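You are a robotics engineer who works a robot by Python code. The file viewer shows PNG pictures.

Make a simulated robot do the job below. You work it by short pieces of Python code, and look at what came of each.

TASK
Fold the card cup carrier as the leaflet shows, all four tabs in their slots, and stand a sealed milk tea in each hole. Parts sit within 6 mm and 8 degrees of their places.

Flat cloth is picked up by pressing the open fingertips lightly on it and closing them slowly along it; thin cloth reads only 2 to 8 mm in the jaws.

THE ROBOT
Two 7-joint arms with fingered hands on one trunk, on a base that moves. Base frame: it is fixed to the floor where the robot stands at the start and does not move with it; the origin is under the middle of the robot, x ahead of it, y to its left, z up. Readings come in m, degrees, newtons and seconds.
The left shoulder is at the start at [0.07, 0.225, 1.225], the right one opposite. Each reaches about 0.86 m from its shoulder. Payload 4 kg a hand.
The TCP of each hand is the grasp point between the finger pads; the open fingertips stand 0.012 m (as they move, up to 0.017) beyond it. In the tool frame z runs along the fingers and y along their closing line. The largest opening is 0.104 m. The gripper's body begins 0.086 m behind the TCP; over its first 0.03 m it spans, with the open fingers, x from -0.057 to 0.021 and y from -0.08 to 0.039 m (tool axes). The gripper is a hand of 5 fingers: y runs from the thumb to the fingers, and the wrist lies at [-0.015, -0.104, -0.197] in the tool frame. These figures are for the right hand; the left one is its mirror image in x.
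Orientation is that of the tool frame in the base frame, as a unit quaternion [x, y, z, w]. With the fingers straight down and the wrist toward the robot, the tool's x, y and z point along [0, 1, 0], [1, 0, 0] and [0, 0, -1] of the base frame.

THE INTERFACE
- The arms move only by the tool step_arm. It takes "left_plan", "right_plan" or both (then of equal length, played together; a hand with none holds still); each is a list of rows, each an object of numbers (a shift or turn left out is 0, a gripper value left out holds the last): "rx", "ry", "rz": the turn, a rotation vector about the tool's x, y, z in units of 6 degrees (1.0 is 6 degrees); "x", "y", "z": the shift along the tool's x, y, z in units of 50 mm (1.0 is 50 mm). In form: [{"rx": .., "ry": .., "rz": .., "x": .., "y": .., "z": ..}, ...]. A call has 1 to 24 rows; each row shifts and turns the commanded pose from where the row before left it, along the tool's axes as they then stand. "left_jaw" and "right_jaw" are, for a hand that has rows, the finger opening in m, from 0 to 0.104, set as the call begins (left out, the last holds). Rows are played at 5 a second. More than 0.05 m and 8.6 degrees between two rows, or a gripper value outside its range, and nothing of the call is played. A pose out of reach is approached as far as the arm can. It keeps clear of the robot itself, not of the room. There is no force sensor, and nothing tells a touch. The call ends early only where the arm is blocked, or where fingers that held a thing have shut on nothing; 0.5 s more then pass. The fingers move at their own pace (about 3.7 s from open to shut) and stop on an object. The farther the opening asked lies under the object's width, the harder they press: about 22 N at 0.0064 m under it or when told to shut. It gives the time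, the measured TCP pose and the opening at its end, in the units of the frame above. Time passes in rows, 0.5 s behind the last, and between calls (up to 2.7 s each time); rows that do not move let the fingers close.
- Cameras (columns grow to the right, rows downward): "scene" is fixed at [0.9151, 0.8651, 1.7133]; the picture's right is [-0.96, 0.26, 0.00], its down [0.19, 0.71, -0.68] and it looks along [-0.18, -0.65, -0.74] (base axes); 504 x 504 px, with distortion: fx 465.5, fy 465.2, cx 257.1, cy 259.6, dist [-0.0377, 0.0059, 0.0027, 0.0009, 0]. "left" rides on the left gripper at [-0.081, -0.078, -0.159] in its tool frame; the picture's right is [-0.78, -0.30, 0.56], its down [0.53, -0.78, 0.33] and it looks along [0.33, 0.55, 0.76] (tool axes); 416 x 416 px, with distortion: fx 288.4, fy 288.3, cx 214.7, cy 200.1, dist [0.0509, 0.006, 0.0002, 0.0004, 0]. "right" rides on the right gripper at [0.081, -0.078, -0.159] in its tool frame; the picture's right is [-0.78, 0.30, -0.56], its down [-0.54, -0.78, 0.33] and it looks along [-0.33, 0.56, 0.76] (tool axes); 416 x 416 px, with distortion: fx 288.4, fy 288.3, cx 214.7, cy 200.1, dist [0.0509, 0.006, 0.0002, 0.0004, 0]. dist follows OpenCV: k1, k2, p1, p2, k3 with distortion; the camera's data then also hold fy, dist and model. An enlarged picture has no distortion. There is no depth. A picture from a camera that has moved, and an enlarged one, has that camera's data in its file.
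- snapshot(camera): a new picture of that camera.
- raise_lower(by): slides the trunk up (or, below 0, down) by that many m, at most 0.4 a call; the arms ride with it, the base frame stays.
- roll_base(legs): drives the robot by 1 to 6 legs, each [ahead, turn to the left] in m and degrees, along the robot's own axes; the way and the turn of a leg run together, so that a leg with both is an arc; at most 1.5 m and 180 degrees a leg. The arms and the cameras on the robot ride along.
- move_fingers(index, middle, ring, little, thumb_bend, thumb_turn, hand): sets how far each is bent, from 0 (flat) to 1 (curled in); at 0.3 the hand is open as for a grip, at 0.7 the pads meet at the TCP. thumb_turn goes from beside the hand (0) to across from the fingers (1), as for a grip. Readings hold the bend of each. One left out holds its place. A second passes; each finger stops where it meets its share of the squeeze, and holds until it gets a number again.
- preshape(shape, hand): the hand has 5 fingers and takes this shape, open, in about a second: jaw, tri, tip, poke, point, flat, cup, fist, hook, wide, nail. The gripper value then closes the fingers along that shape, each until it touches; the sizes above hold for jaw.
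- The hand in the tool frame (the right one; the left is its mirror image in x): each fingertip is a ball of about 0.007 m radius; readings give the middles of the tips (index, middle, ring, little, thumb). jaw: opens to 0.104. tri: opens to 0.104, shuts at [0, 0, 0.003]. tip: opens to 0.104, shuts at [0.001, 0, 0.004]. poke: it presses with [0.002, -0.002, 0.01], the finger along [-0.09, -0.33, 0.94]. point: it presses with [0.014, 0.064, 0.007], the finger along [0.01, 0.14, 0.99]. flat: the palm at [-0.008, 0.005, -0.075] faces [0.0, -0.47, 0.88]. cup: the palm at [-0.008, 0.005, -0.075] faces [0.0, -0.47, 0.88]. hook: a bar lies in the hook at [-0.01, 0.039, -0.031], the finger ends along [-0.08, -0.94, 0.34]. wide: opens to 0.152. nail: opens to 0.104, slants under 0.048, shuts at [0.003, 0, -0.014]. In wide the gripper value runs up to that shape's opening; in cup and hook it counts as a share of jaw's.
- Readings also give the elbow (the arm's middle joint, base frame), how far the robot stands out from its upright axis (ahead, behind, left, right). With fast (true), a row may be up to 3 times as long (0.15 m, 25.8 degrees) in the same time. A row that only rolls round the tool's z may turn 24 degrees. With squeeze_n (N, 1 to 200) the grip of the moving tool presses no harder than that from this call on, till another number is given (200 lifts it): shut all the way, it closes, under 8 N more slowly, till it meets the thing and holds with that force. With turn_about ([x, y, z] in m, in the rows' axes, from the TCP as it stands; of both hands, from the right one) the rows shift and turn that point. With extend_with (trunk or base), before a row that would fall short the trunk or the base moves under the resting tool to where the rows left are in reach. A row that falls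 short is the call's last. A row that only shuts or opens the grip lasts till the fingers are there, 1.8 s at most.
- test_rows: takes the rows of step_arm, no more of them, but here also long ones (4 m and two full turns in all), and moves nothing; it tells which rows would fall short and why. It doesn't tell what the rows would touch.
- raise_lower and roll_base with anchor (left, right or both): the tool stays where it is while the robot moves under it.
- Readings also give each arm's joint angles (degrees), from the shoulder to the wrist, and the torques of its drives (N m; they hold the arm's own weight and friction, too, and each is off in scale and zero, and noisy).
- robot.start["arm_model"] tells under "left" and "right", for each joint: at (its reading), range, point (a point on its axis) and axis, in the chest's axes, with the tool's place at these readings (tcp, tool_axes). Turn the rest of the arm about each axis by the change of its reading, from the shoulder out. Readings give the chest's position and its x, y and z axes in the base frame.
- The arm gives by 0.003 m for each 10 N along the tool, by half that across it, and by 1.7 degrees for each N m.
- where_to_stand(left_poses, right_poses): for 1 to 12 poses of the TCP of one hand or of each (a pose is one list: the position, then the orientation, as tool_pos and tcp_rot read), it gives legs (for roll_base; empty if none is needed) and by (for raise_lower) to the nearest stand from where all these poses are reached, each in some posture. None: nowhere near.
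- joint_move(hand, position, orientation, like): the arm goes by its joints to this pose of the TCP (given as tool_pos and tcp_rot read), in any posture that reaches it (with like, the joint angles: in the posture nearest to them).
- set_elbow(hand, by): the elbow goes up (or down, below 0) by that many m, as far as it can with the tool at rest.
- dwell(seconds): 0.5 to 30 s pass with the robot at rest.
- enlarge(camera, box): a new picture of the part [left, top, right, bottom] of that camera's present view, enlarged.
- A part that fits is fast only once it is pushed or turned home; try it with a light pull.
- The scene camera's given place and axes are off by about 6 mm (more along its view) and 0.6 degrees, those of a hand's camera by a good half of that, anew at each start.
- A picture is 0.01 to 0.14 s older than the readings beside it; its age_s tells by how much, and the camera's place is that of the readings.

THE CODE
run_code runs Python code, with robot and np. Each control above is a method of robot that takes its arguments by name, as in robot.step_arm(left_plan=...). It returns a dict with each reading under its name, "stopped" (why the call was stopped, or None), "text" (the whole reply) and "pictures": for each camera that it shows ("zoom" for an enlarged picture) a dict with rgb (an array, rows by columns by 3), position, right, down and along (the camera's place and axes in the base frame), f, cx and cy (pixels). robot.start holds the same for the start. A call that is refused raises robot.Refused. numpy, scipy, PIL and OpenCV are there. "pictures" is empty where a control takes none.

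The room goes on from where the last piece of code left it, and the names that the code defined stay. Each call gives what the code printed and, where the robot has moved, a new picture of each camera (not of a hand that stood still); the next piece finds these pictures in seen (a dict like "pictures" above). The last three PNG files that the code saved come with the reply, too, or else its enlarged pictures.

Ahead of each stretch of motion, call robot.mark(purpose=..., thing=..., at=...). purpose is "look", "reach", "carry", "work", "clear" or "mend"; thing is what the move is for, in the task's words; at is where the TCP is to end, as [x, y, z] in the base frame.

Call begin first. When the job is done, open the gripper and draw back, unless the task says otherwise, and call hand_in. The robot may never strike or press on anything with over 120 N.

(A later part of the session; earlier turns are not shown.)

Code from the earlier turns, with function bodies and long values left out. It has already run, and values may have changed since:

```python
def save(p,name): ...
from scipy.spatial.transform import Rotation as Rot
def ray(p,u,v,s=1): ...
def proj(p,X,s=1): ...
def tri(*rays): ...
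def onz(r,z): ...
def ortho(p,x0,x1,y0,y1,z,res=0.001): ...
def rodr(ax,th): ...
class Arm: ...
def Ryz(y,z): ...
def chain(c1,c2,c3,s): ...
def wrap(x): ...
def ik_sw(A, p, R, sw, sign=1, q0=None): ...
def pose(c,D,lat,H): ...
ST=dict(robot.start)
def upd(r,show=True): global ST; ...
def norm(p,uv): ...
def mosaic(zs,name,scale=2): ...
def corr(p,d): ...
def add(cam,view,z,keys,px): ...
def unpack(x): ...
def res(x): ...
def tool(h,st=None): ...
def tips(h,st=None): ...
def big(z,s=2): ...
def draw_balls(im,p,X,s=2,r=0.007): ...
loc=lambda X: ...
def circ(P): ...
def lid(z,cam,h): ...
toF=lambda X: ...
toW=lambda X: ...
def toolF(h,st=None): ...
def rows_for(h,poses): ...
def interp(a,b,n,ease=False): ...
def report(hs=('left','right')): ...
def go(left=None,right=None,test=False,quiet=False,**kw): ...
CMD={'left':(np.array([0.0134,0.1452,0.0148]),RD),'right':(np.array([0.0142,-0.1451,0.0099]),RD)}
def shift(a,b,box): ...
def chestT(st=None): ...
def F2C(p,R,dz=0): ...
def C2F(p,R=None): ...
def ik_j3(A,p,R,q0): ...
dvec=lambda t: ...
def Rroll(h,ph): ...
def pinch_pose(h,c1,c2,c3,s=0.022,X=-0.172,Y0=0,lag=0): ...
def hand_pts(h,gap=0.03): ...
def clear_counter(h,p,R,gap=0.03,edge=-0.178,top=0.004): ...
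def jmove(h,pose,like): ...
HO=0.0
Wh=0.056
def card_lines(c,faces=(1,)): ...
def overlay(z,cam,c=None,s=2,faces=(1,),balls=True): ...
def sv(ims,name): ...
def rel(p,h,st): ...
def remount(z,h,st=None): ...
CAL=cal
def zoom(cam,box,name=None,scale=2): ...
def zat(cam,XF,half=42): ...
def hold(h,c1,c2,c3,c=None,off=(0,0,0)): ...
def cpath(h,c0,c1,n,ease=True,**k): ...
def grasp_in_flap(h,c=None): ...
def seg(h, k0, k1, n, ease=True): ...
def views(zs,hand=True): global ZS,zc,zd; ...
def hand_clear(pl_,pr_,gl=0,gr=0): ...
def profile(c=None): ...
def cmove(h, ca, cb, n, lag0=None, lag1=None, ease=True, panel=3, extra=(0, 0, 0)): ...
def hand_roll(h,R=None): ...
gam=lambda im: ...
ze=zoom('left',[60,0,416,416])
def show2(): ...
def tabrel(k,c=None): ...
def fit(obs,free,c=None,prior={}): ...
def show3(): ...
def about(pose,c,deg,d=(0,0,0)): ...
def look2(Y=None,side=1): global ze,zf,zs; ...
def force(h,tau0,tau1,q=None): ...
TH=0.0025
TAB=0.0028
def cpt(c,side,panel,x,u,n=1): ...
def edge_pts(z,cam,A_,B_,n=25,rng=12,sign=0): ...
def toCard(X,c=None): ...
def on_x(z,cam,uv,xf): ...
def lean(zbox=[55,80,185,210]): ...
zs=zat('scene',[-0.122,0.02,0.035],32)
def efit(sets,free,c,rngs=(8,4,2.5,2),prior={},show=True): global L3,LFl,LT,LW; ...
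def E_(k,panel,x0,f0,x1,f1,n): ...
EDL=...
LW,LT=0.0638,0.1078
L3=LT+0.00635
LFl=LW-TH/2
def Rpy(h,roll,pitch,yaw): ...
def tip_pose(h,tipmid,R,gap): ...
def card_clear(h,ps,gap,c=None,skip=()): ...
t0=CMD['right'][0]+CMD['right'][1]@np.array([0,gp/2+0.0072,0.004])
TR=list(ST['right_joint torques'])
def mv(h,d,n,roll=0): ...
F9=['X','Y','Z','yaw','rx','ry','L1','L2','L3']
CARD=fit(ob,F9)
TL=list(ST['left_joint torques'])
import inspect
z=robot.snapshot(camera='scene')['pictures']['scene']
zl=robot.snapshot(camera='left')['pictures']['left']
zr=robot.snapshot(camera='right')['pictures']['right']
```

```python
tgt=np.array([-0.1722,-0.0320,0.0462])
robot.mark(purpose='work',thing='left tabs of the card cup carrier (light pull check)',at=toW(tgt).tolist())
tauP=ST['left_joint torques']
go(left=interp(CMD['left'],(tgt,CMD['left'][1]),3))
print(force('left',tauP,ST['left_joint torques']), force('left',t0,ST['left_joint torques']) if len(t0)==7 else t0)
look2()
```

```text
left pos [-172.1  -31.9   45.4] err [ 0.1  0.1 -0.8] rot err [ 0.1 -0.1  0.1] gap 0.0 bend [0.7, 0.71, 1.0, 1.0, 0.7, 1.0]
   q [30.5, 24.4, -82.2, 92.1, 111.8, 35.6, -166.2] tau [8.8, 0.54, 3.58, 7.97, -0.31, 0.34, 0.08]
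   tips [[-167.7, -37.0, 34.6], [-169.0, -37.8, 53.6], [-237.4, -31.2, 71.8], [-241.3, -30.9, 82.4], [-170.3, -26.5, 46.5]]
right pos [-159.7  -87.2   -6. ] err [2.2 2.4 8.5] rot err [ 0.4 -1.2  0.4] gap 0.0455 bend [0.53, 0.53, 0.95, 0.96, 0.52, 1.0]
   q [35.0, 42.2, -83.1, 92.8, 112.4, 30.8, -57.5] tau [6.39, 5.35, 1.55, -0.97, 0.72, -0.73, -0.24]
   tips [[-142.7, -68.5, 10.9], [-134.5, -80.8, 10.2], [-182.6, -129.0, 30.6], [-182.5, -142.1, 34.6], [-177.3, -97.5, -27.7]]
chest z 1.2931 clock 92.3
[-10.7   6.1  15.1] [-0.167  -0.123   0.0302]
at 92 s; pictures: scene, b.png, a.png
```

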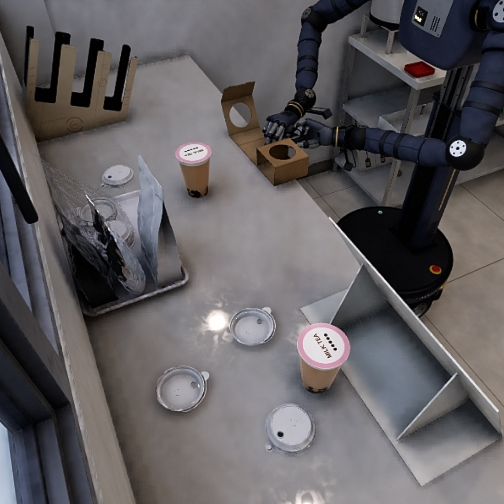

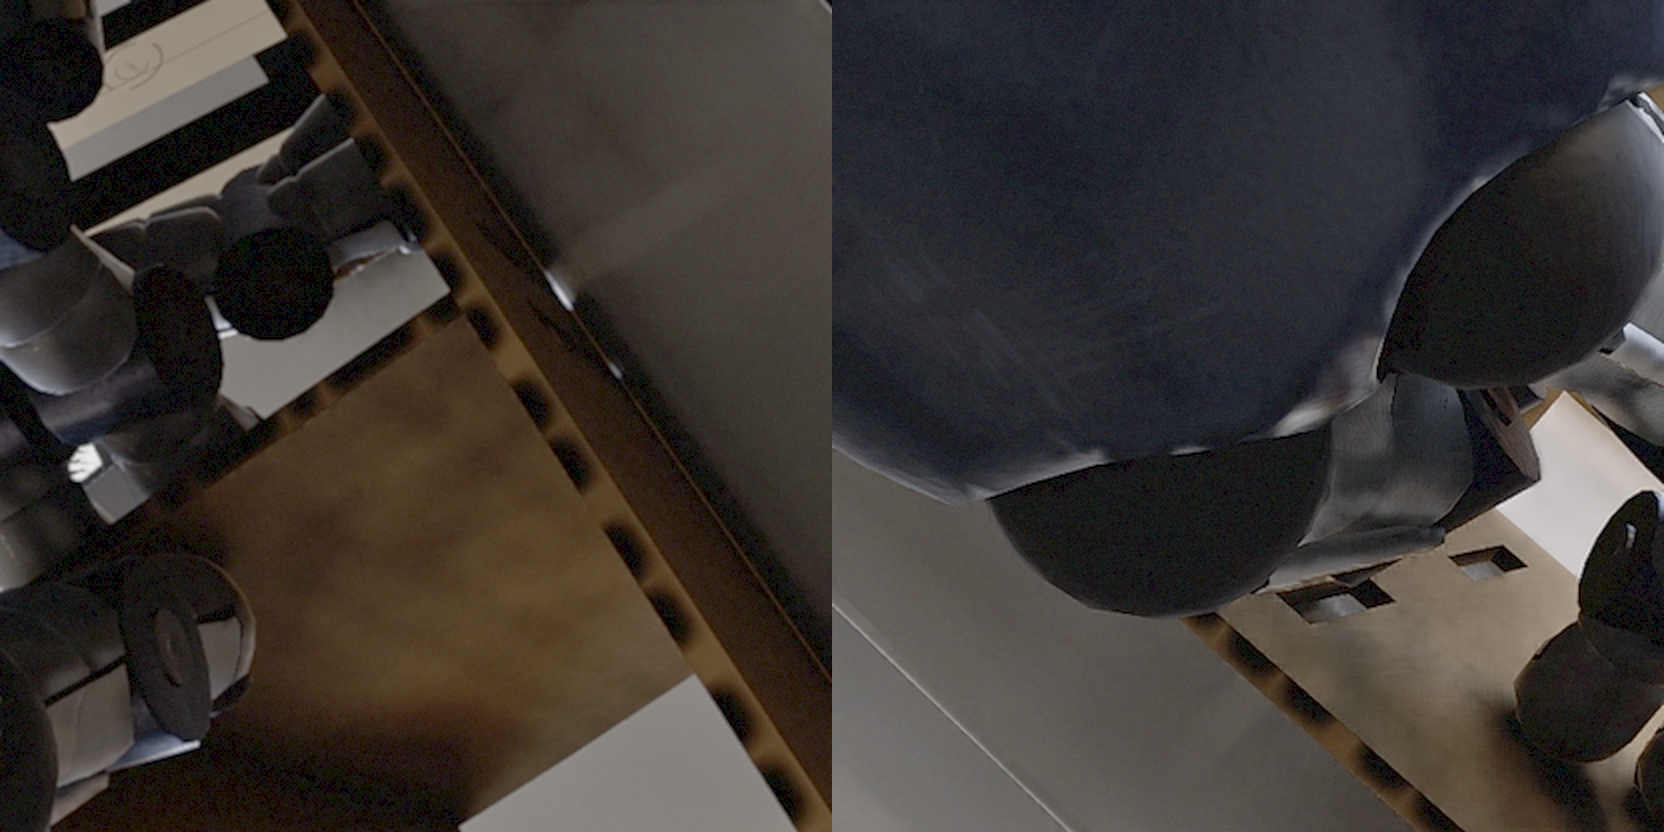

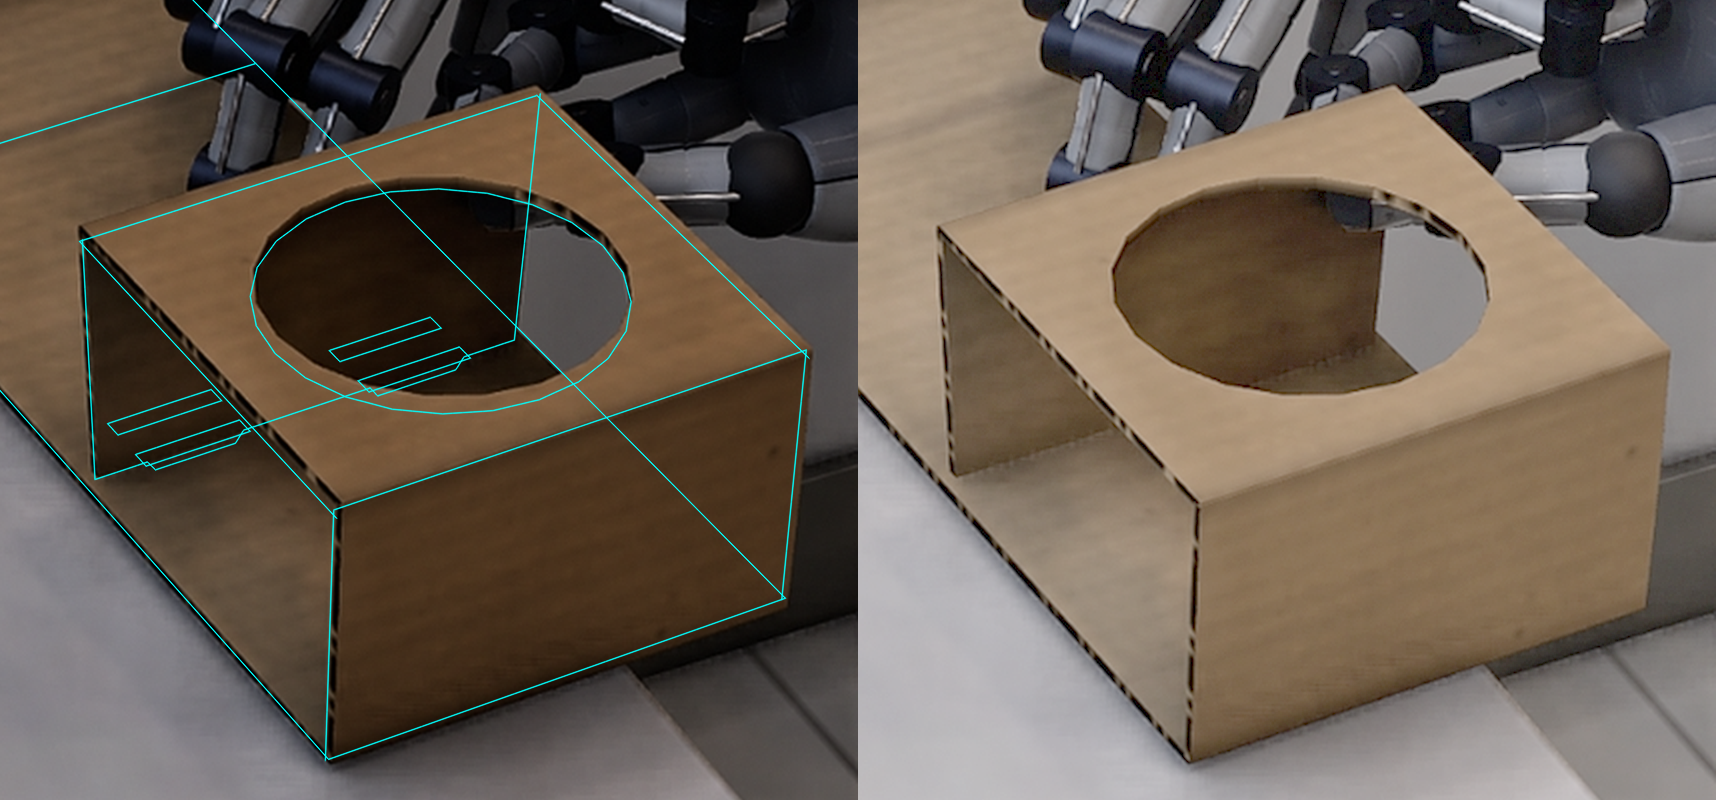

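```python
p,R=CMD['left']
tgt=p+np.array([-0.024,-0.001,0])
robot.mark(purpose='clear',thing='left end flap of the card cup carrier',at=toW(tgt).tolist())
go(left=[(p-np.array([0,0,0.0005]),R)]*3+interp((p,R),(tgt,R),2),left_jaw=0.016)
look2()
```

```text
left pos [-199.7  -32.2   45.5] err [-3.5  0.8 -0.7] rot err [0.1 0.1 0.1] gap 0.0157 bend [0.64, 0.64, 0.95, 0.96, 0.64, 1.0]
   q [28.2, 25.3, -83.1, 95.4, 111.6, 38.0, -168.6] tau [9.65, -0.44, 4.9, 7.42, -0.54, 0.38, 0.14]
   tips [[-195.6, -46.9, 34.5], [-195.8, -48.4, 51.6], [-255.6, -28.0, 72.2], [-260.7, -28.7, 83.3], [-196.9, -16.4, 47.1]]
right pos [-160.   -87.1   -5.8] err [1.9 2.6 8.7] rot err [ 0.3 -1.1  0.4] gap 0.0449 bend [0.53, 0.53, 0.95, 0.96, 0.52, 1.0]
   q [35.1, 42.2, -83.1, 92.7, 112.3, 30.8, -57.5] tau [6.17, 4.98, 1.63, -0.71, 0.84, -0.72, -0.25]
   tips [[-143.8, -66.5, 10.4], [-133.8, -82.4, 10.8], [-182.8, -128.8, 31.0], [-182.7, -141.9, 35.0], [-177.6, -97.4, -27.5]]
chest z 1.2938 clock 94.6
at 95 s; pictures: scene, left, b.png, a.png
```

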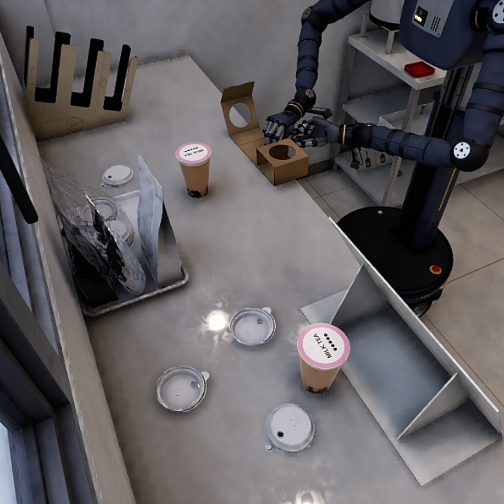

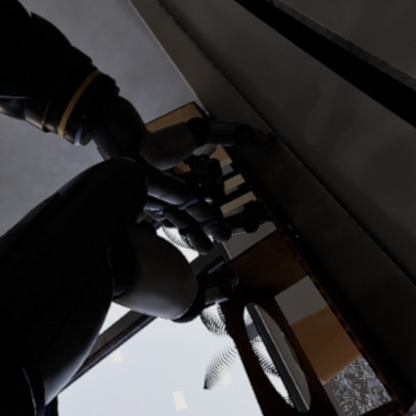

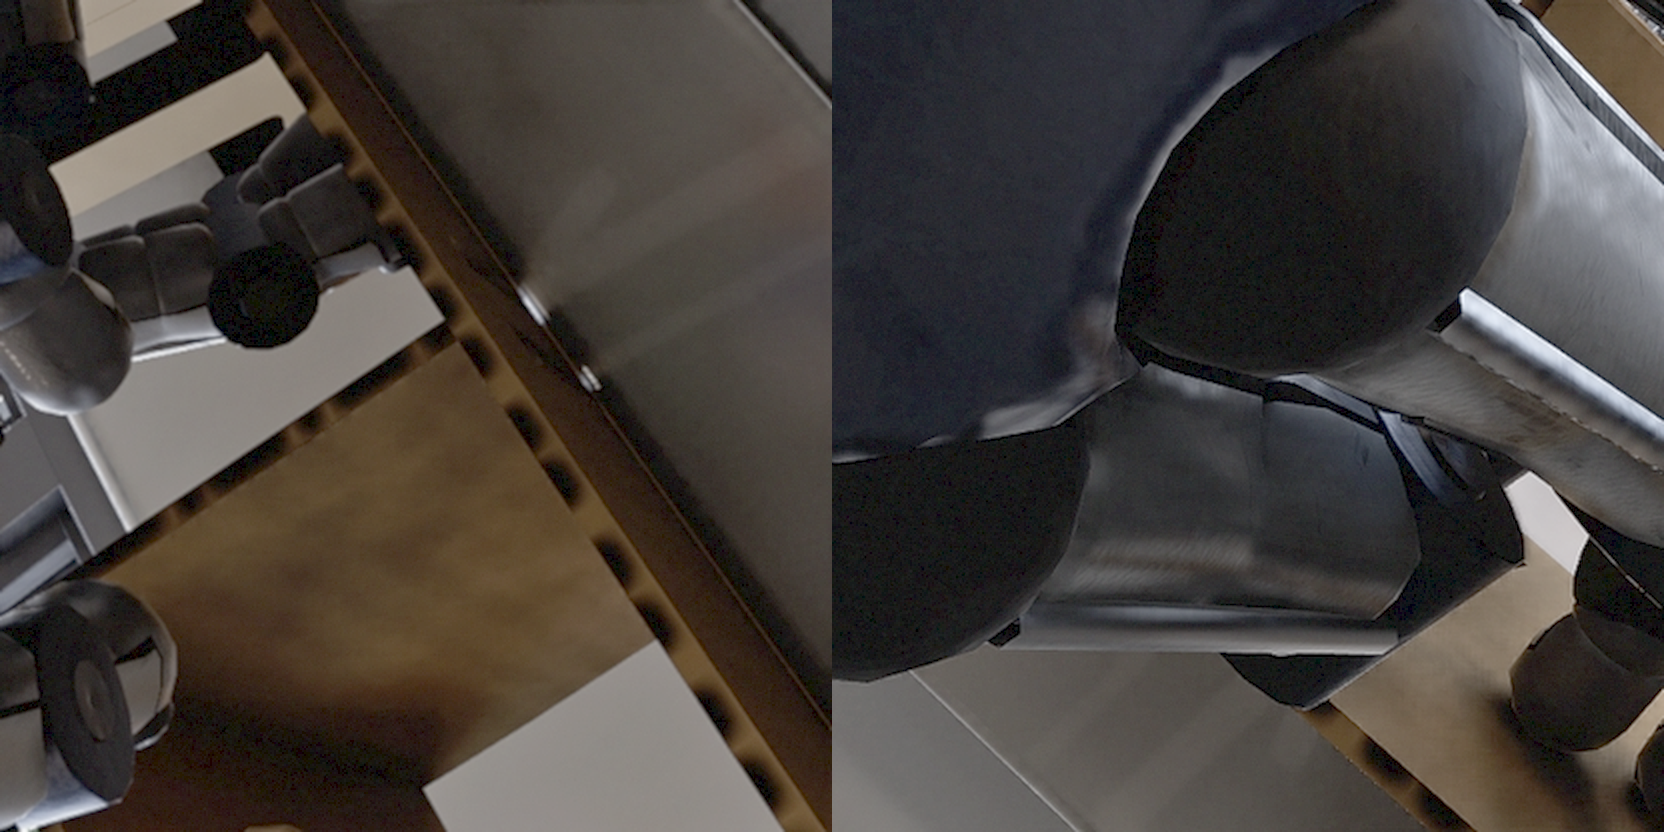

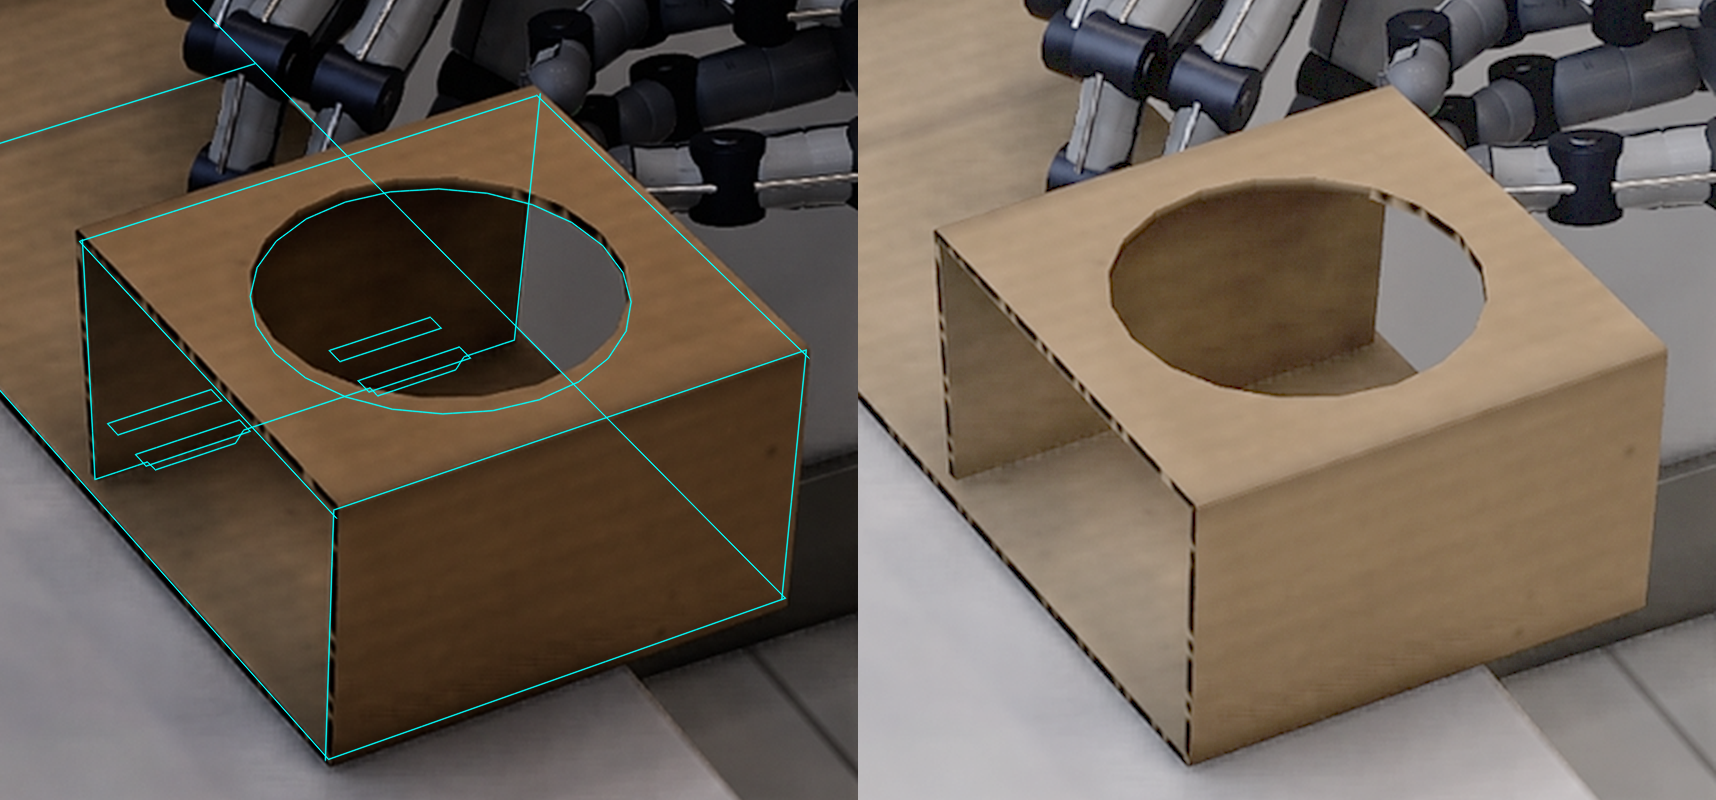

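```python
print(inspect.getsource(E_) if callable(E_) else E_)
print(len(EDL), F9, Wh, TH, HO, LW, LT, L3, LFl, TAB)
for e in EDL: print([np.round(np.array(p)*1000,1).tolist() for p in e(CARD)])
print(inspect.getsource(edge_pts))
```

```text
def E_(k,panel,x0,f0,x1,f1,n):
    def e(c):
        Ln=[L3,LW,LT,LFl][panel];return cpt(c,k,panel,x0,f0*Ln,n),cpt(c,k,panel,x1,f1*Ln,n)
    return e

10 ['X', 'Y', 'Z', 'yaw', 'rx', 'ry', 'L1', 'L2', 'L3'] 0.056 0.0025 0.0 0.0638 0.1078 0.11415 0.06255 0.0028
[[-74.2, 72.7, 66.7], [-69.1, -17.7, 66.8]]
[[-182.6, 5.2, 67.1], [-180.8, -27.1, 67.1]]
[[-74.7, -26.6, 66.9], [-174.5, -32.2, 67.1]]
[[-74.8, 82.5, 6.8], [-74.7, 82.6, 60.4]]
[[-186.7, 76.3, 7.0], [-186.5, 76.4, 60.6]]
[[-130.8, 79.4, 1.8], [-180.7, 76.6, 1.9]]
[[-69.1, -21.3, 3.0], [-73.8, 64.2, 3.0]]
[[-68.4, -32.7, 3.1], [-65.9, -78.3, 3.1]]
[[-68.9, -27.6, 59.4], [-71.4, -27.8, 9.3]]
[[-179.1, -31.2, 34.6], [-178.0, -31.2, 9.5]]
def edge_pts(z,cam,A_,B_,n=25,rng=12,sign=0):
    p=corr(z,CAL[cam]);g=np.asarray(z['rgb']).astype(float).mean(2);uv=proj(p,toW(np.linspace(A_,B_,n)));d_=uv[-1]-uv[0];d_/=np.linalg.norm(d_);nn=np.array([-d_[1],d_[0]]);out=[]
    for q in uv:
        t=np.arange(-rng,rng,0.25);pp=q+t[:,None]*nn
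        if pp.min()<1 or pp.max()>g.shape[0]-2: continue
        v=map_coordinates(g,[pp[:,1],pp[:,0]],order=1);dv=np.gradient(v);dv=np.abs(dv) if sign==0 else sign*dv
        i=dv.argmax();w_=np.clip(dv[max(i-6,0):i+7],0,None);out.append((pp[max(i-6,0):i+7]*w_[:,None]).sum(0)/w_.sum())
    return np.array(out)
at 95 s; pictures: none, as the robot has not moved
```

```python
c=dict(CARD);c['gL']=0.0
c2=efit([('scene',zs,EDL)],['X','Y','yaw','gL'],c)
c3=efit([('scene',zs,EDL)],['X','Y','yaw','gL','rx','ry','Z'],c,prior={'Z':(0.0006,0.0005),'rx':(0,0.5),'ry':(0,0.5)})
EH=[E_('L',3,-Wh,0.35,-Wh,0.95,-1),E_('L',3,Wh,0.3,Wh,0.7,1)]
c4=efit([('left',ze,EH[:1])],['Y','gL'],c2,rngs=(14,4,2.5,2))
sv([overlay(zs,'scene',c2,faces=(-1,),balls=False)[150:950,150:],gam(overlay(ze,'left',c2,faces=(-1,),balls=False))],'a.png')
```

```text
{'X': -124.56, 'Y': -35.82, 'yaw': 3.04, 'gL': -0.81} sd [0.03 0.07 0.02 0.08] med res 0.36857713720430324
{'X': -124.79, 'Y': -35.82, 'yaw': 2.9, 'gL': -1.06, 'rx': 0.57, 'ry': -0.12, 'Z': -0.2} sd [0.15 0.24 0.03 0.1  0.05 0.03 0.23] med res 0.1822764324994695
{'Y': -32.45, 'gL': -3.59} sd [0.03 0.08] med res 0.05315570521891644
at 95 s; pictures: a.png
```

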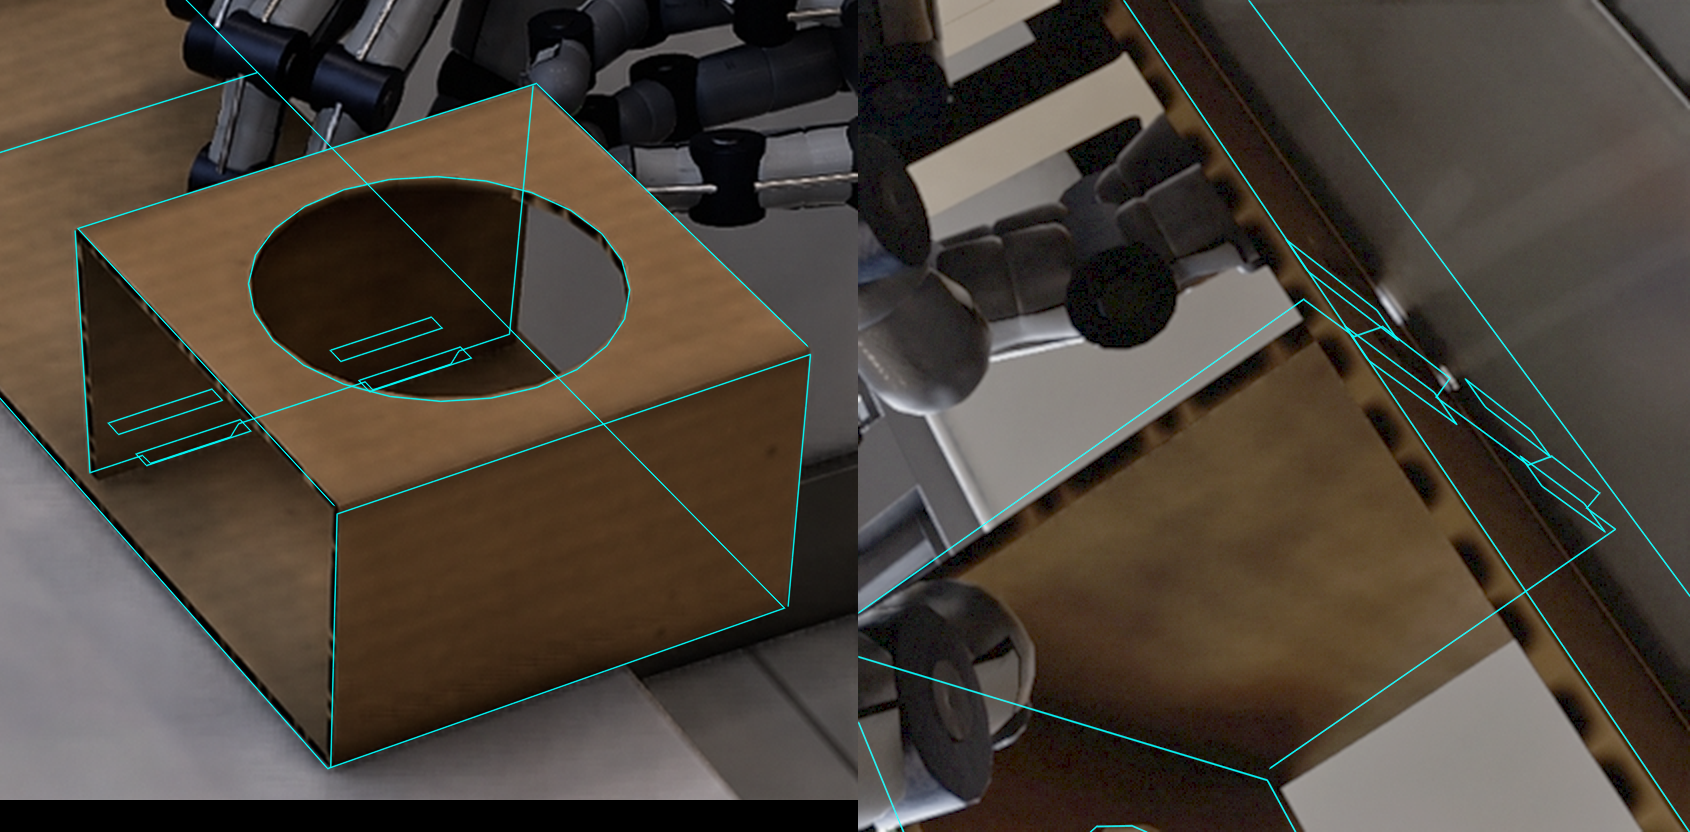

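```python
CARD.update({k:c2[k] for k in('X','Y','yaw','gL')});CARD['rx']=0;CARD['ry']=0
zw=zat('scene',[-0.115,-0.235,0.07],42)
sv([overlay(zw,'scene',balls=False)[:,100:900],gam(big(zw))[:,100:900]],'a.png')
yaw=CARD['yaw']
def Rc(h,roll,yw=0,pitch=0,c=None): return Rpy(h,roll,pitch,(c or CARD)['yaw']+yw)
for yl in(0.075,0.085):
  for yw in(0,-10,-20,-25):
    PL=(cpt(CARD,'L',0,-0.048,yl,0),Rc('left',180,yw))
    cf={**CARD,'gR':0}
    out=[]
    for ywr in(0,8):
        PR=(cpt(cf,'R',2,-0.042,LT-0.019,0),Rc('right',180,ywr))
        out.append((hand_clear(PL,PR),card_clear('right',PR,0,cf,skip=(0,1,2))))
    print(yl,yw,card_clear('left',PL,0,skip=(0,1,2)),card_clear('left',PL,0.02),out)
```

```text
0.075 0 ((0.009, 'L0', 10), (0.0315, 10)) ((0.0087, 'L0', 0), (0.0165, 2)) [((-0.026, (np.int64(20), np.int64(19))), ((0.0068, 'R3', 10), (0.0443, 10))), ((-0.007, (np.int64(20), np.int64(19))), ((0.0078, 'R2', 10), (0.0442, 10)))]
0.075 -10 ((0.0046, 'L1', 7), (0.0314, 10)) ((0.0046, 'L1', 7), (0.0165, 2)) [((-0.007, (np.int64(20), np.int64(19))), ((0.0068, 'R3', 10), (0.0443, 10))), ((0.009, (np.int64(20), np.int64(20))), ((0.0078, 'R2', 10), (0.0442, 10)))]
0.075 -20 ((-0.0021, 'L1', 7), (0.0308, 10)) ((-0.0021, 'L1', 7), (0.0166, 2)) [((0.012, (np.int64(20), np.int64(20))), ((0.0068, 'R3', 10), (0.0443, 10))), ((0.013, (np.int64(20), np.int64(20))), ((0.0078, 'R2', 10), (0.0442, 10)))]
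0.075 -25 ((-0.0054, 'L1', 7), (0.0304, 10)) ((-0.0054, 'L1', 7), (0.0167, 2)) [((0.014, (np.int64(20), np.int64(20))), ((0.0068, 'R3', 10), (0.0443, 10))), ((0.021, (np.int64(20), np.int64(20))), ((0.0078, 'R2', 10), (0.0442, 10)))]
0.085 0 ((0.009, 'L1', 7), (0.032, 10)) ((0.0087, 'L0', 0), (0.017, 2)) [((-0.019, (np.int64(20), np.int64(19))), ((0.0068, 'R3', 10), (0.0443, 10))), ((0.001, (np.int64(20), np.int64(19))), ((0.0078, 'R2', 10), (0.0442, 10)))]
0.085 -10 ((0.0039, 'L1', 7), (0.0319, 10)) ((0.0039, 'L1', 7), (0.017, 2)) [((0.002, (np.int64(20), np.int64(19))), ((0.0068, 'R3', 10), (0.0443, 10))), ((0.008, (np.int64(20), np.int64(20))), ((0.0078, 'R2', 10), (0.0442, 10)))]
0.085 -20 ((-0.0005, 'L1', 7), (0.0314, 10)) ((-0.0005, 'L1', 7), (0.0171, 2)) [((0.013, (np.int64(20), np.int64(20))), ((0.0068, 'R3', 10), (0.0443, 10))), ((0.017, (np.int64(20), np.int64(20))), ((0.0078, 'R2', 10), (0.0442, 10)))]
0.085 -25 ((-0.002, 'L1', 7), (0.0309, 10)) ((-0.002, 'L1', 7), (0.0172, 2)) [((0.017, (np.int64(20), np.int64(20))), ((0.0068, 'R3', 10), (0.0443, 10))), ((0.026, (np.int64(20), np.int64(20))), ((0.0078, 'R2', 10), (0.0442, 10)))]
at 95 s; pictures: a.png
```

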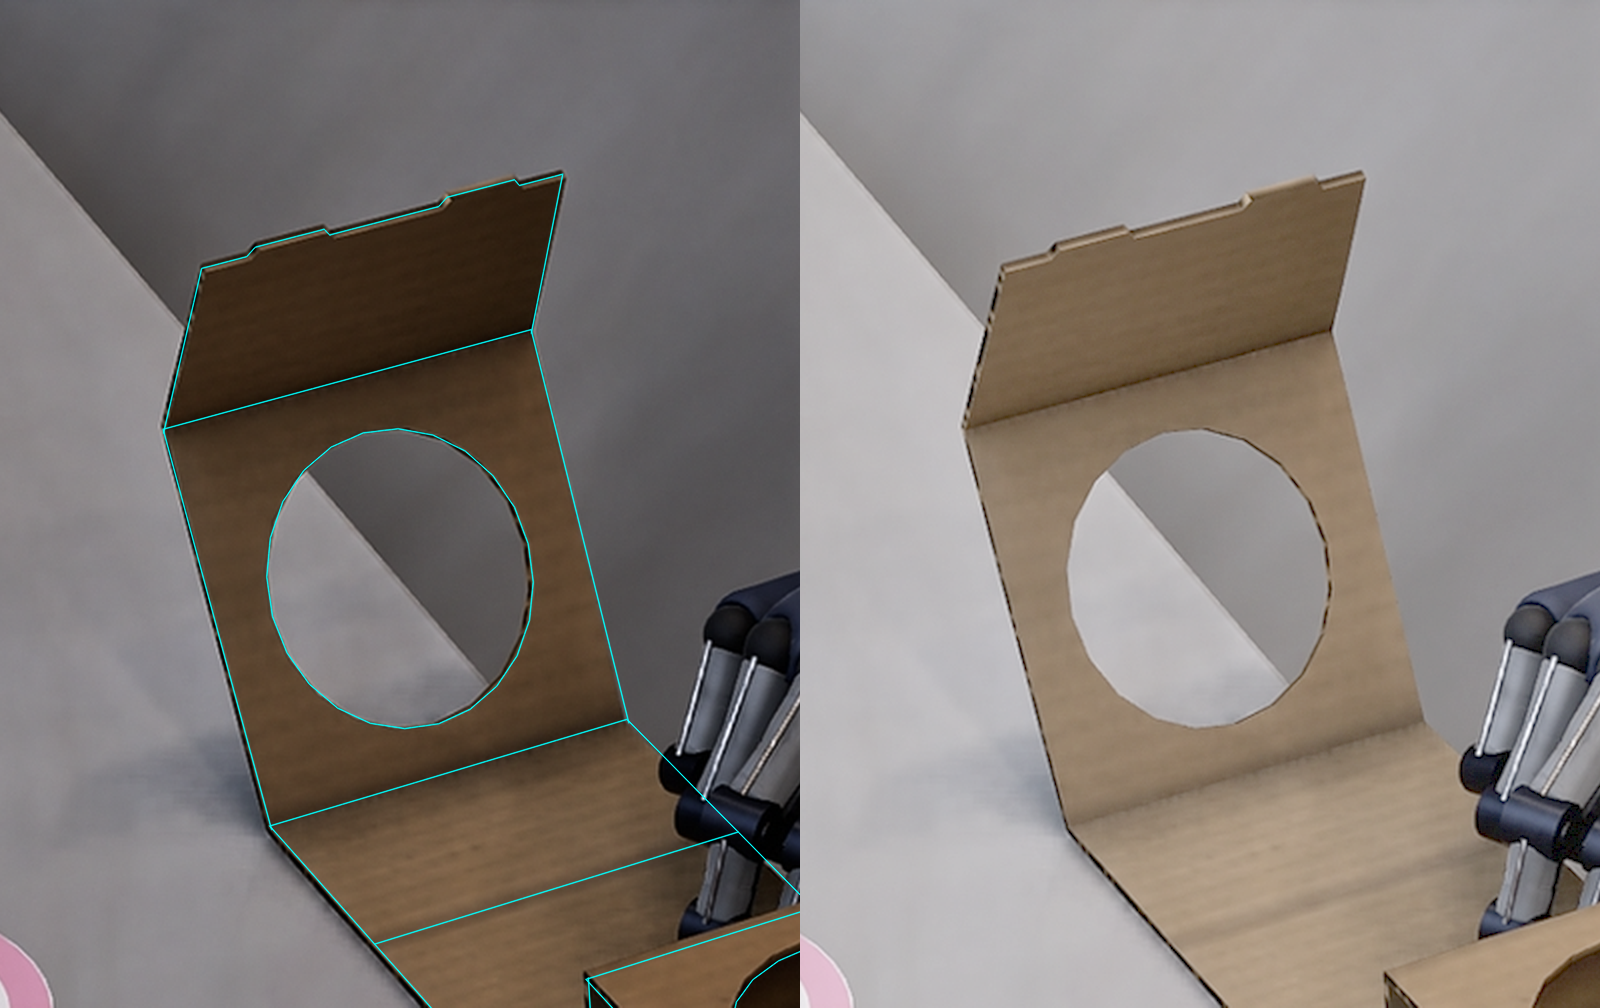

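```python
p_=corr(zw,CAL['scene'])
for u,v in((0,113),(185,327),(305,470),(487,683)): print(toF(onz(ray(p_,(u+100)/2,v/2),0.86)).round(4))
p_=corr(zs,CAL['scene'])
for u,v in((637,675),(755,798)): print(toF(onz(ray(p_,(u+150)/2,(v+150)/2),0.86)).round(4))
def spline(poses,n,ts=None):
    from scipy.interpolate import PchipInterpolator
    from scipy.spatial.transform import RotationSpline
    ts=np.linspace(0,1,len(poses)) if ts is None else np.array(ts,float)/ts[-1]
    P=PchipInterpolator(ts,np.array([p for p,_ in poses]));R0=poses[0][1]
    Q=np.array([Rot.from_matrix(R).as_quat() for _,R in poses])
    for i in range(1,len(Q)):
        if Q[i]@Q[i-1]<0:Q[i]*=-1
    Qi=PchipInterpolator(ts,Q)
    return [(P(t),Rot.from_quat(Qi(t)).as_matrix()) for t in np.arange(1,n+1)/n]
def chk(pl,h):
    a=[CMD[h]]+pl;print(h,'max step mm',max(np.linalg.norm(b[0]-a_[0]) for a_,b in zip(a,a[1:])).round(4),'deg',np.degrees(max(Rot.from_matrix(a_[1].T@b[1]).magnitude() for a_,b in zip(a,a[1:]))).round(1))
RL=Rc('left',270)
Lpre=(cpt(CARD,'L',1,-0.076,0.037,0),RL);Lin=(cpt(CARD,'L',1,-0.046,0.037,0),RL)
pl=spline([CMD['left'],((CMD['left'][0]+Lpre[0])/2+np.array([-0.006,0,0]),interp(CMD['left'],Lpre,2)[0][1]),Lpre,Lin],12,[0,4,8,12])
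RR=Rc('right',CARD['R1']+CARD['R2'])
Rpre=(cpt(CARD,'R',3,-0.082,0.044,0),RR)
p0,R0=CMD['right']
pr=spline([CMD['right'],(p0+np.array([-0.012,-0.004,0.018]),R0),(p0+np.array([-0.05,-0.04,0.035]),interp(CMD['right'],Rpre,4)[0][1]),Rpre],14,[0,2,5.5,14])
pl=[CMD['left']]*2+pl
chk(pl,'left');chk(pr,'right')
for a,b in zip(pl,pr): print((a[0]*1000).round(),(b[0]*1000).round(),hand_clear(a,b,0.016,0.03)[0],card_clear('left',a,0.016),card_clear('right',b,0.04))
go(left=pl,right=pr,test=True)
```

```text
[-0.143  -0.6308  0.0005]
[-0.1444 -0.4768  0.0005]
[-0.1443 -0.3829  0.0005]
[-0.145  -0.2538  0.0005]
[-0.1475  0.0818  0.0005]
[-0.1501  0.1277  0.0005]
left max step mm 0.0173 deg 1.2
right max step mm 0.0265 deg 9.6
[-196.  -33.   46.] [-167.  -91.   -5.] 0.015 ((0.0099, 'L3', 0), (0.0478, 0)) ((-0.0008, 'R0', 1), (0.0024, 1))
[-196.  -33.   46.] [-174.  -94.    3.] 0.015 ((0.0099, 'L3', 0), (0.0478, 0)) ((0.0072, 'R0', 1), (0.0104, 1))
[-200.  -20.   45.] [-185. -100.    9.] 0.027 ((0.0076, 'L3', 0), (0.0506, 0)) ((0.0131, 'R0', 1), (0.0187, 1))
[-204.   -6.   44.] [-200. -111.   13.] 0.048 ((0.0128, 'L3', 1), (0.0531, 0)) ((0.0181, 'R0', 1), (0.0312, 1))
[-206.    7.   43.] [-210. -123.   17.] 0.075 ((0.016, 'L2', 1), (0.0547, 0)) ((0.0252, 'R0', 1), (0.043, 1))
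[-207.   20.   43.] [-212. -136.   24.] 0.102 ((0.0164, 'L2', 1), (0.055, 0)) ((0.0327, 'R0', 1), (0.0497, 1))
[-207.   36.   41.] [-212. -148.   32.] 0.129 ((0.0161, 'L2', 1), (0.0545, 0)) ((0.0411, 'R1', 1), (0.0566, 1))
[-207.   53.   40.] [-211. -162.   42.] 0.155 ((0.0108, 'L1', 2), (0.0538, 0)) ((0.0438, 'R0', 2), (0.0647, 1))
[-207.   67.   39.] [-211. -176.   54.] 0.174 ((0.0116, 'L1', 2), (0.0531, 0)) ((0.0472, 'R1', 2), (0.071, 2))
[-206.   74.   39.] [-209. -191.   67.] 0.183 ((0.0137, 'L1', 1), (0.0526, 0)) ((0.043, 'R2', 1), (0.0749, 2))
[-204.   74.   39.] [-207. -206.   82.] 0.19 ((0.0113, 'L1', 1), (0.0501, 0)) ((0.0326, 'R3', 4), (0.0818, 2))
[-197.   75.   39.] [-204. -223.   98.] 0.198 ((0.0073, 'L1', 1), (0.0444, 0)) ((0.0217, 'R3', 1), (0.0921, 2))
[-187.   75.   39.] [-200. -240.  115.] 0.208 ((0.0061, 'L1', 1), (0.037, 0)) ((0.0154, 'R3', 0), (0.1057, 2))
[-177.   75.   39.] [-195. -258.  134.] 0.201 ((0.0066, 'L1', 1), (0.0296, 0)) ((0.0266, 'R3', 0), (0.1196, 8))
every row is in reach
left fingertips at the last pose, as now bent (base frame): [[0.496, -0.177, 0.889], [0.496, -0.177, 0.907], [0.432, -0.169, 0.923], [0.426, -0.17, 0.935], [0.488, -0.147, 0.898]]
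right fingertips at the last pose, as now bent (base frame): [[0.541, -0.515, 1.013], [0.543, -0.523, 0.997], [0.479, -0.509, 0.968], [0.473, -0.513, 0.957], [0.528, -0.466, 0.982]]
at 95 s; pictures: scene
```

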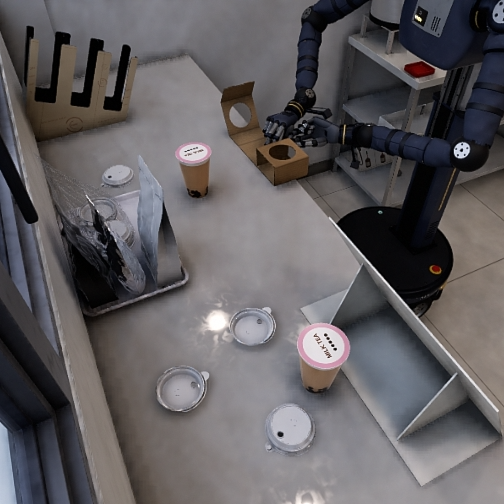

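```python
pl=[CMD['left']]*2+spline([CMD['left'],((CMD['left'][0]+Lpre[0])/2+np.array([-0.006,0,0]),interp(CMD['left'],Lpre,2)[0][1]),Lpre,Lin],13,[0,4,9,13])
pr=spline([CMD['right'],(p0+np.array([-0.014,-0.004,0.018]),R0),(p0+np.array([-0.05,-0.05,0.045]),interp(CMD['right'],Rpre,4)[0][1]),(Rpre[0]+np.array([-0.004,0.012,-0.012]),interp(CMD['right'],Rpre,10)[8][1]),Rpre],15,[0,2,5.5,13,15])
chk(pl,'left');chk(pr,'right')
robot.mark(purpose='reach',thing='outer wall of the left cell and right end flap of the card cup carrier',at=toW(Lin[0]).tolist())
go(left=pl,right=pr,left_jaw=0.016,right_jaw=0.018)
zs=zat('scene',[-0.125,0.0,0.03],36);ze=zat('left',[-0.18,0.075,0.03],90)
sv([overlay(zs,'scene')[150:950,150:],gam(overlay(ze,'left'))],'a.png')
```

```text
left max step mm 0.0149 deg 1.0
right max step mm 0.0215 deg 9.2
Traceback (most recent call last):
  File "code78", line 6, in <module>
    go(left=pl,right=pr,left_jaw=0.016,right_jaw=0.018)
    ~~^^^^^^^^^^^^^^^^^^^^^^^^^^^^^^^^^^^^^^^^^^^^^^^^^
  File "code15", line 39, in go
    r=upd(robot.step_arm(**args),False)
          ~~~~~~~~~~~~~~^^^^^^^^
Refused: row 5 steps farther than a row can; nothing moved
at 95 s; pictures: scene
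```

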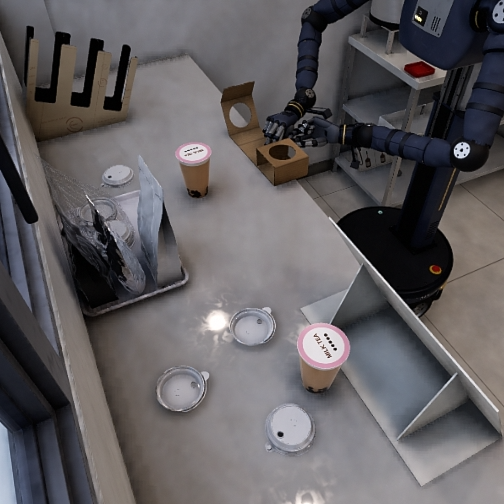

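```python
pl=[CMD['left']]*2+spline([CMD['left'],((CMD['left'][0]+Lpre[0])/2+np.array([-0.006,0,0]),interp(CMD['left'],Lpre,2)[0][1]),Lpre,Lin],15,[0,4,9,13])
pr=spline([CMD['right'],(p0+np.array([-0.014,-0.004,0.018]),R0),(p0+np.array([-0.05,-0.05,0.045]),interp(CMD['right'],Rpre,4)[0][1]),(Rpre[0]+np.array([-0.004,0.012,-0.012]),interp(CMD['right'],Rpre,10)[8][1]),Rpre],17,[0,2,5.5,13,15])
chk(pl,'left');chk(pr,'right')
robot.mark(purpose='reach',thing='outer wall of the left cell and right end flap of the card cup carrier',at=toW(Lin[0]).tolist())
go(left=pl,right=pr,left_jaw=0.016,right_jaw=0.018)
zs=zat('scene',[-0.125,0.0,0.03],36);ze=zat('left',[-0.18,0.075,0.03],90)
sv([overlay(zs,'scene')[150:950,150:],gam(overlay(ze,'left'))],'a.png')
```

```text
left max step mm 0.0129 deg 0.9
right max step mm 0.019 deg 8.1
left pos [-177.4   77.3   38.5] err [-0.9  2.1 -0.4] rot err [ 0.1 -0.1  0. ] gap 0.0157 bend [0.64, 0.64, 0.95, 0.96, 0.64, 1.0]
   q [28.7, 38.4, -83.1, 95.3, 93.1, 39.9, -139.4] tau [9.39, 2.54, 4.79, 7.15, -0.33, 1.03, 0.06]
   tips [[-172.4, 61.6, 29.4], [-172.8, 62.2, 46.6], [-234.0, 81.7, 63.9], [-239.2, 82.1, 74.9], [-175.5, 93.3, 38.2]]
right pos [-192.9 -255.8  132.7] err [ 2.   1.9 -1.2] rot err [ 0.1 -0.1 -0. ] gap 0.0169 bend [0.63, 0.63, 0.95, 0.96, 0.63, 1.0]
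   q [11.8, 38.9, -60.7, 103.0, 106.1, 91.2, -3.9] tau [9.53, 4.53, 5.76, 3.76, -1.07, 0.39, -0.14]
   tips [[-188.4, -266.4, 146.7], [-187.2, -273.9, 130.4], [-247.0, -262.2, 107.4], [-254.5, -265.6, 97.2], [-190.9, -239.9, 126.4]]
chest z 1.2927 clock 98.6
at 99 s; pictures: scene, right, left, a.png
```

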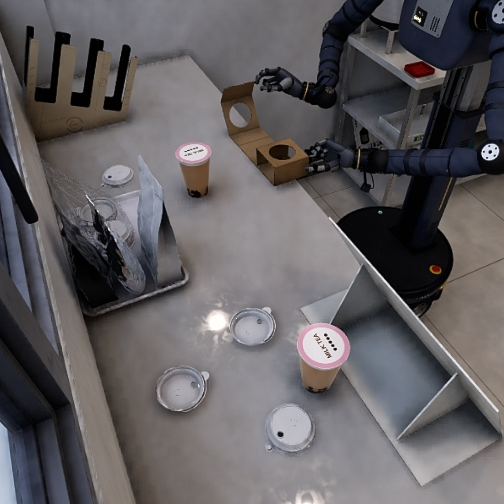

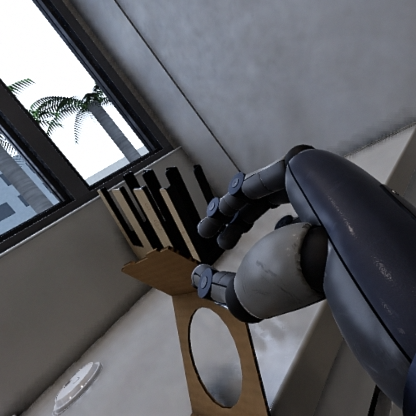

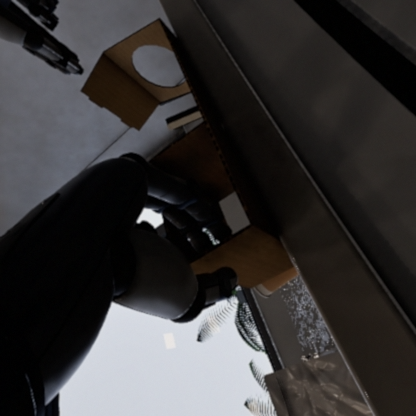

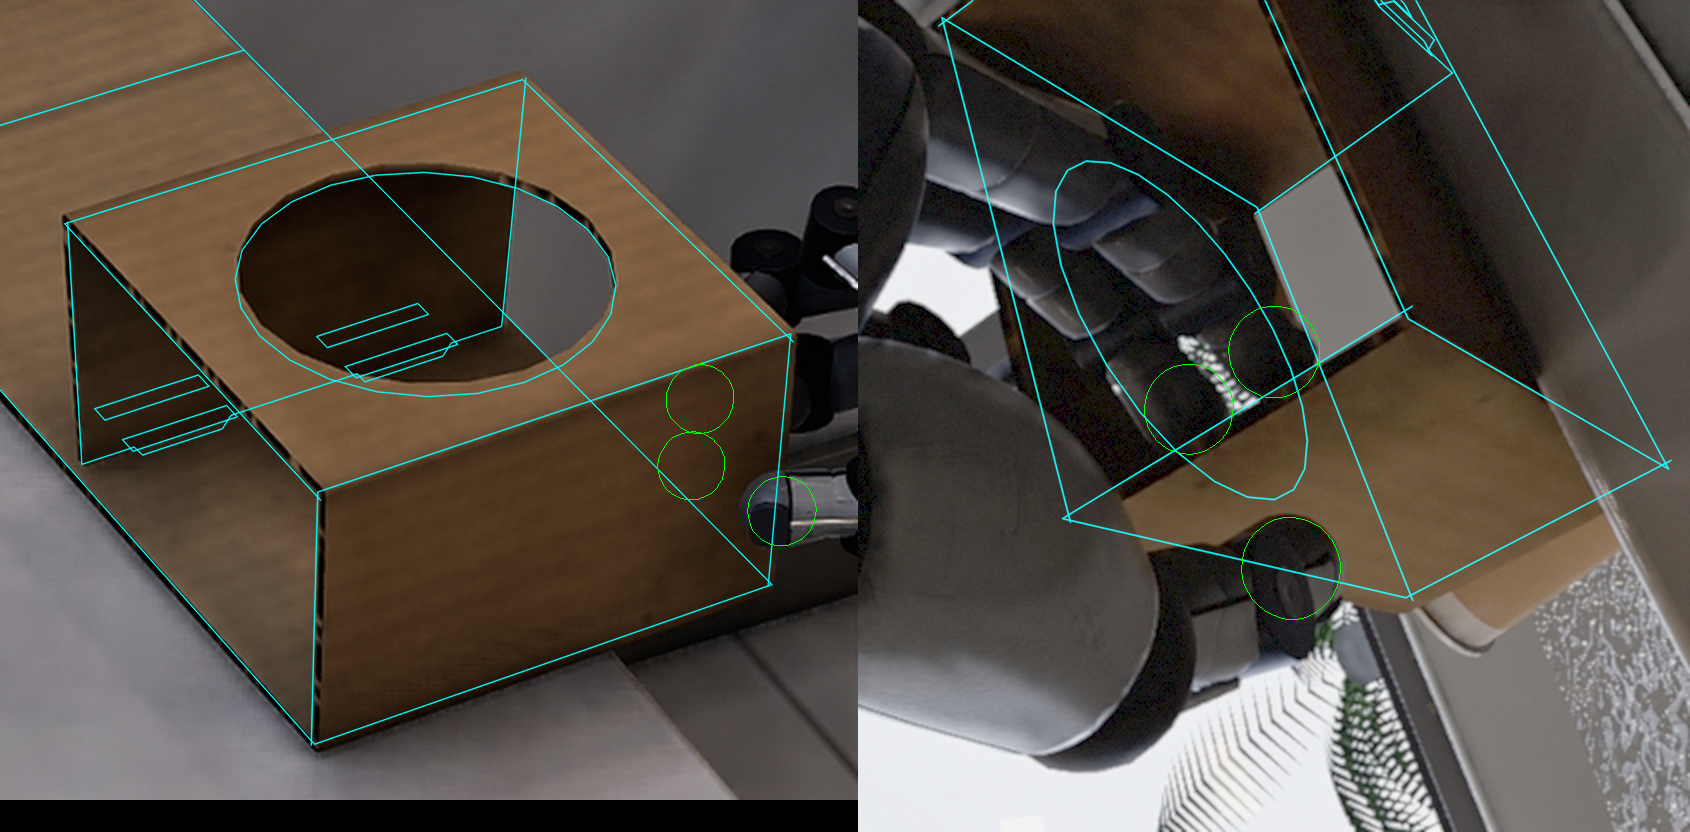

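```python
zf=zat('right',[-0.14,-0.255,0.11],100);ze=zat('left',[-0.165,-0.24,0.09],70)
sv([gam(overlay(ze,'left')),gam(overlay(zf,'right'))],'a.png')
```

```text
at 99 s; pictures: a.png
```

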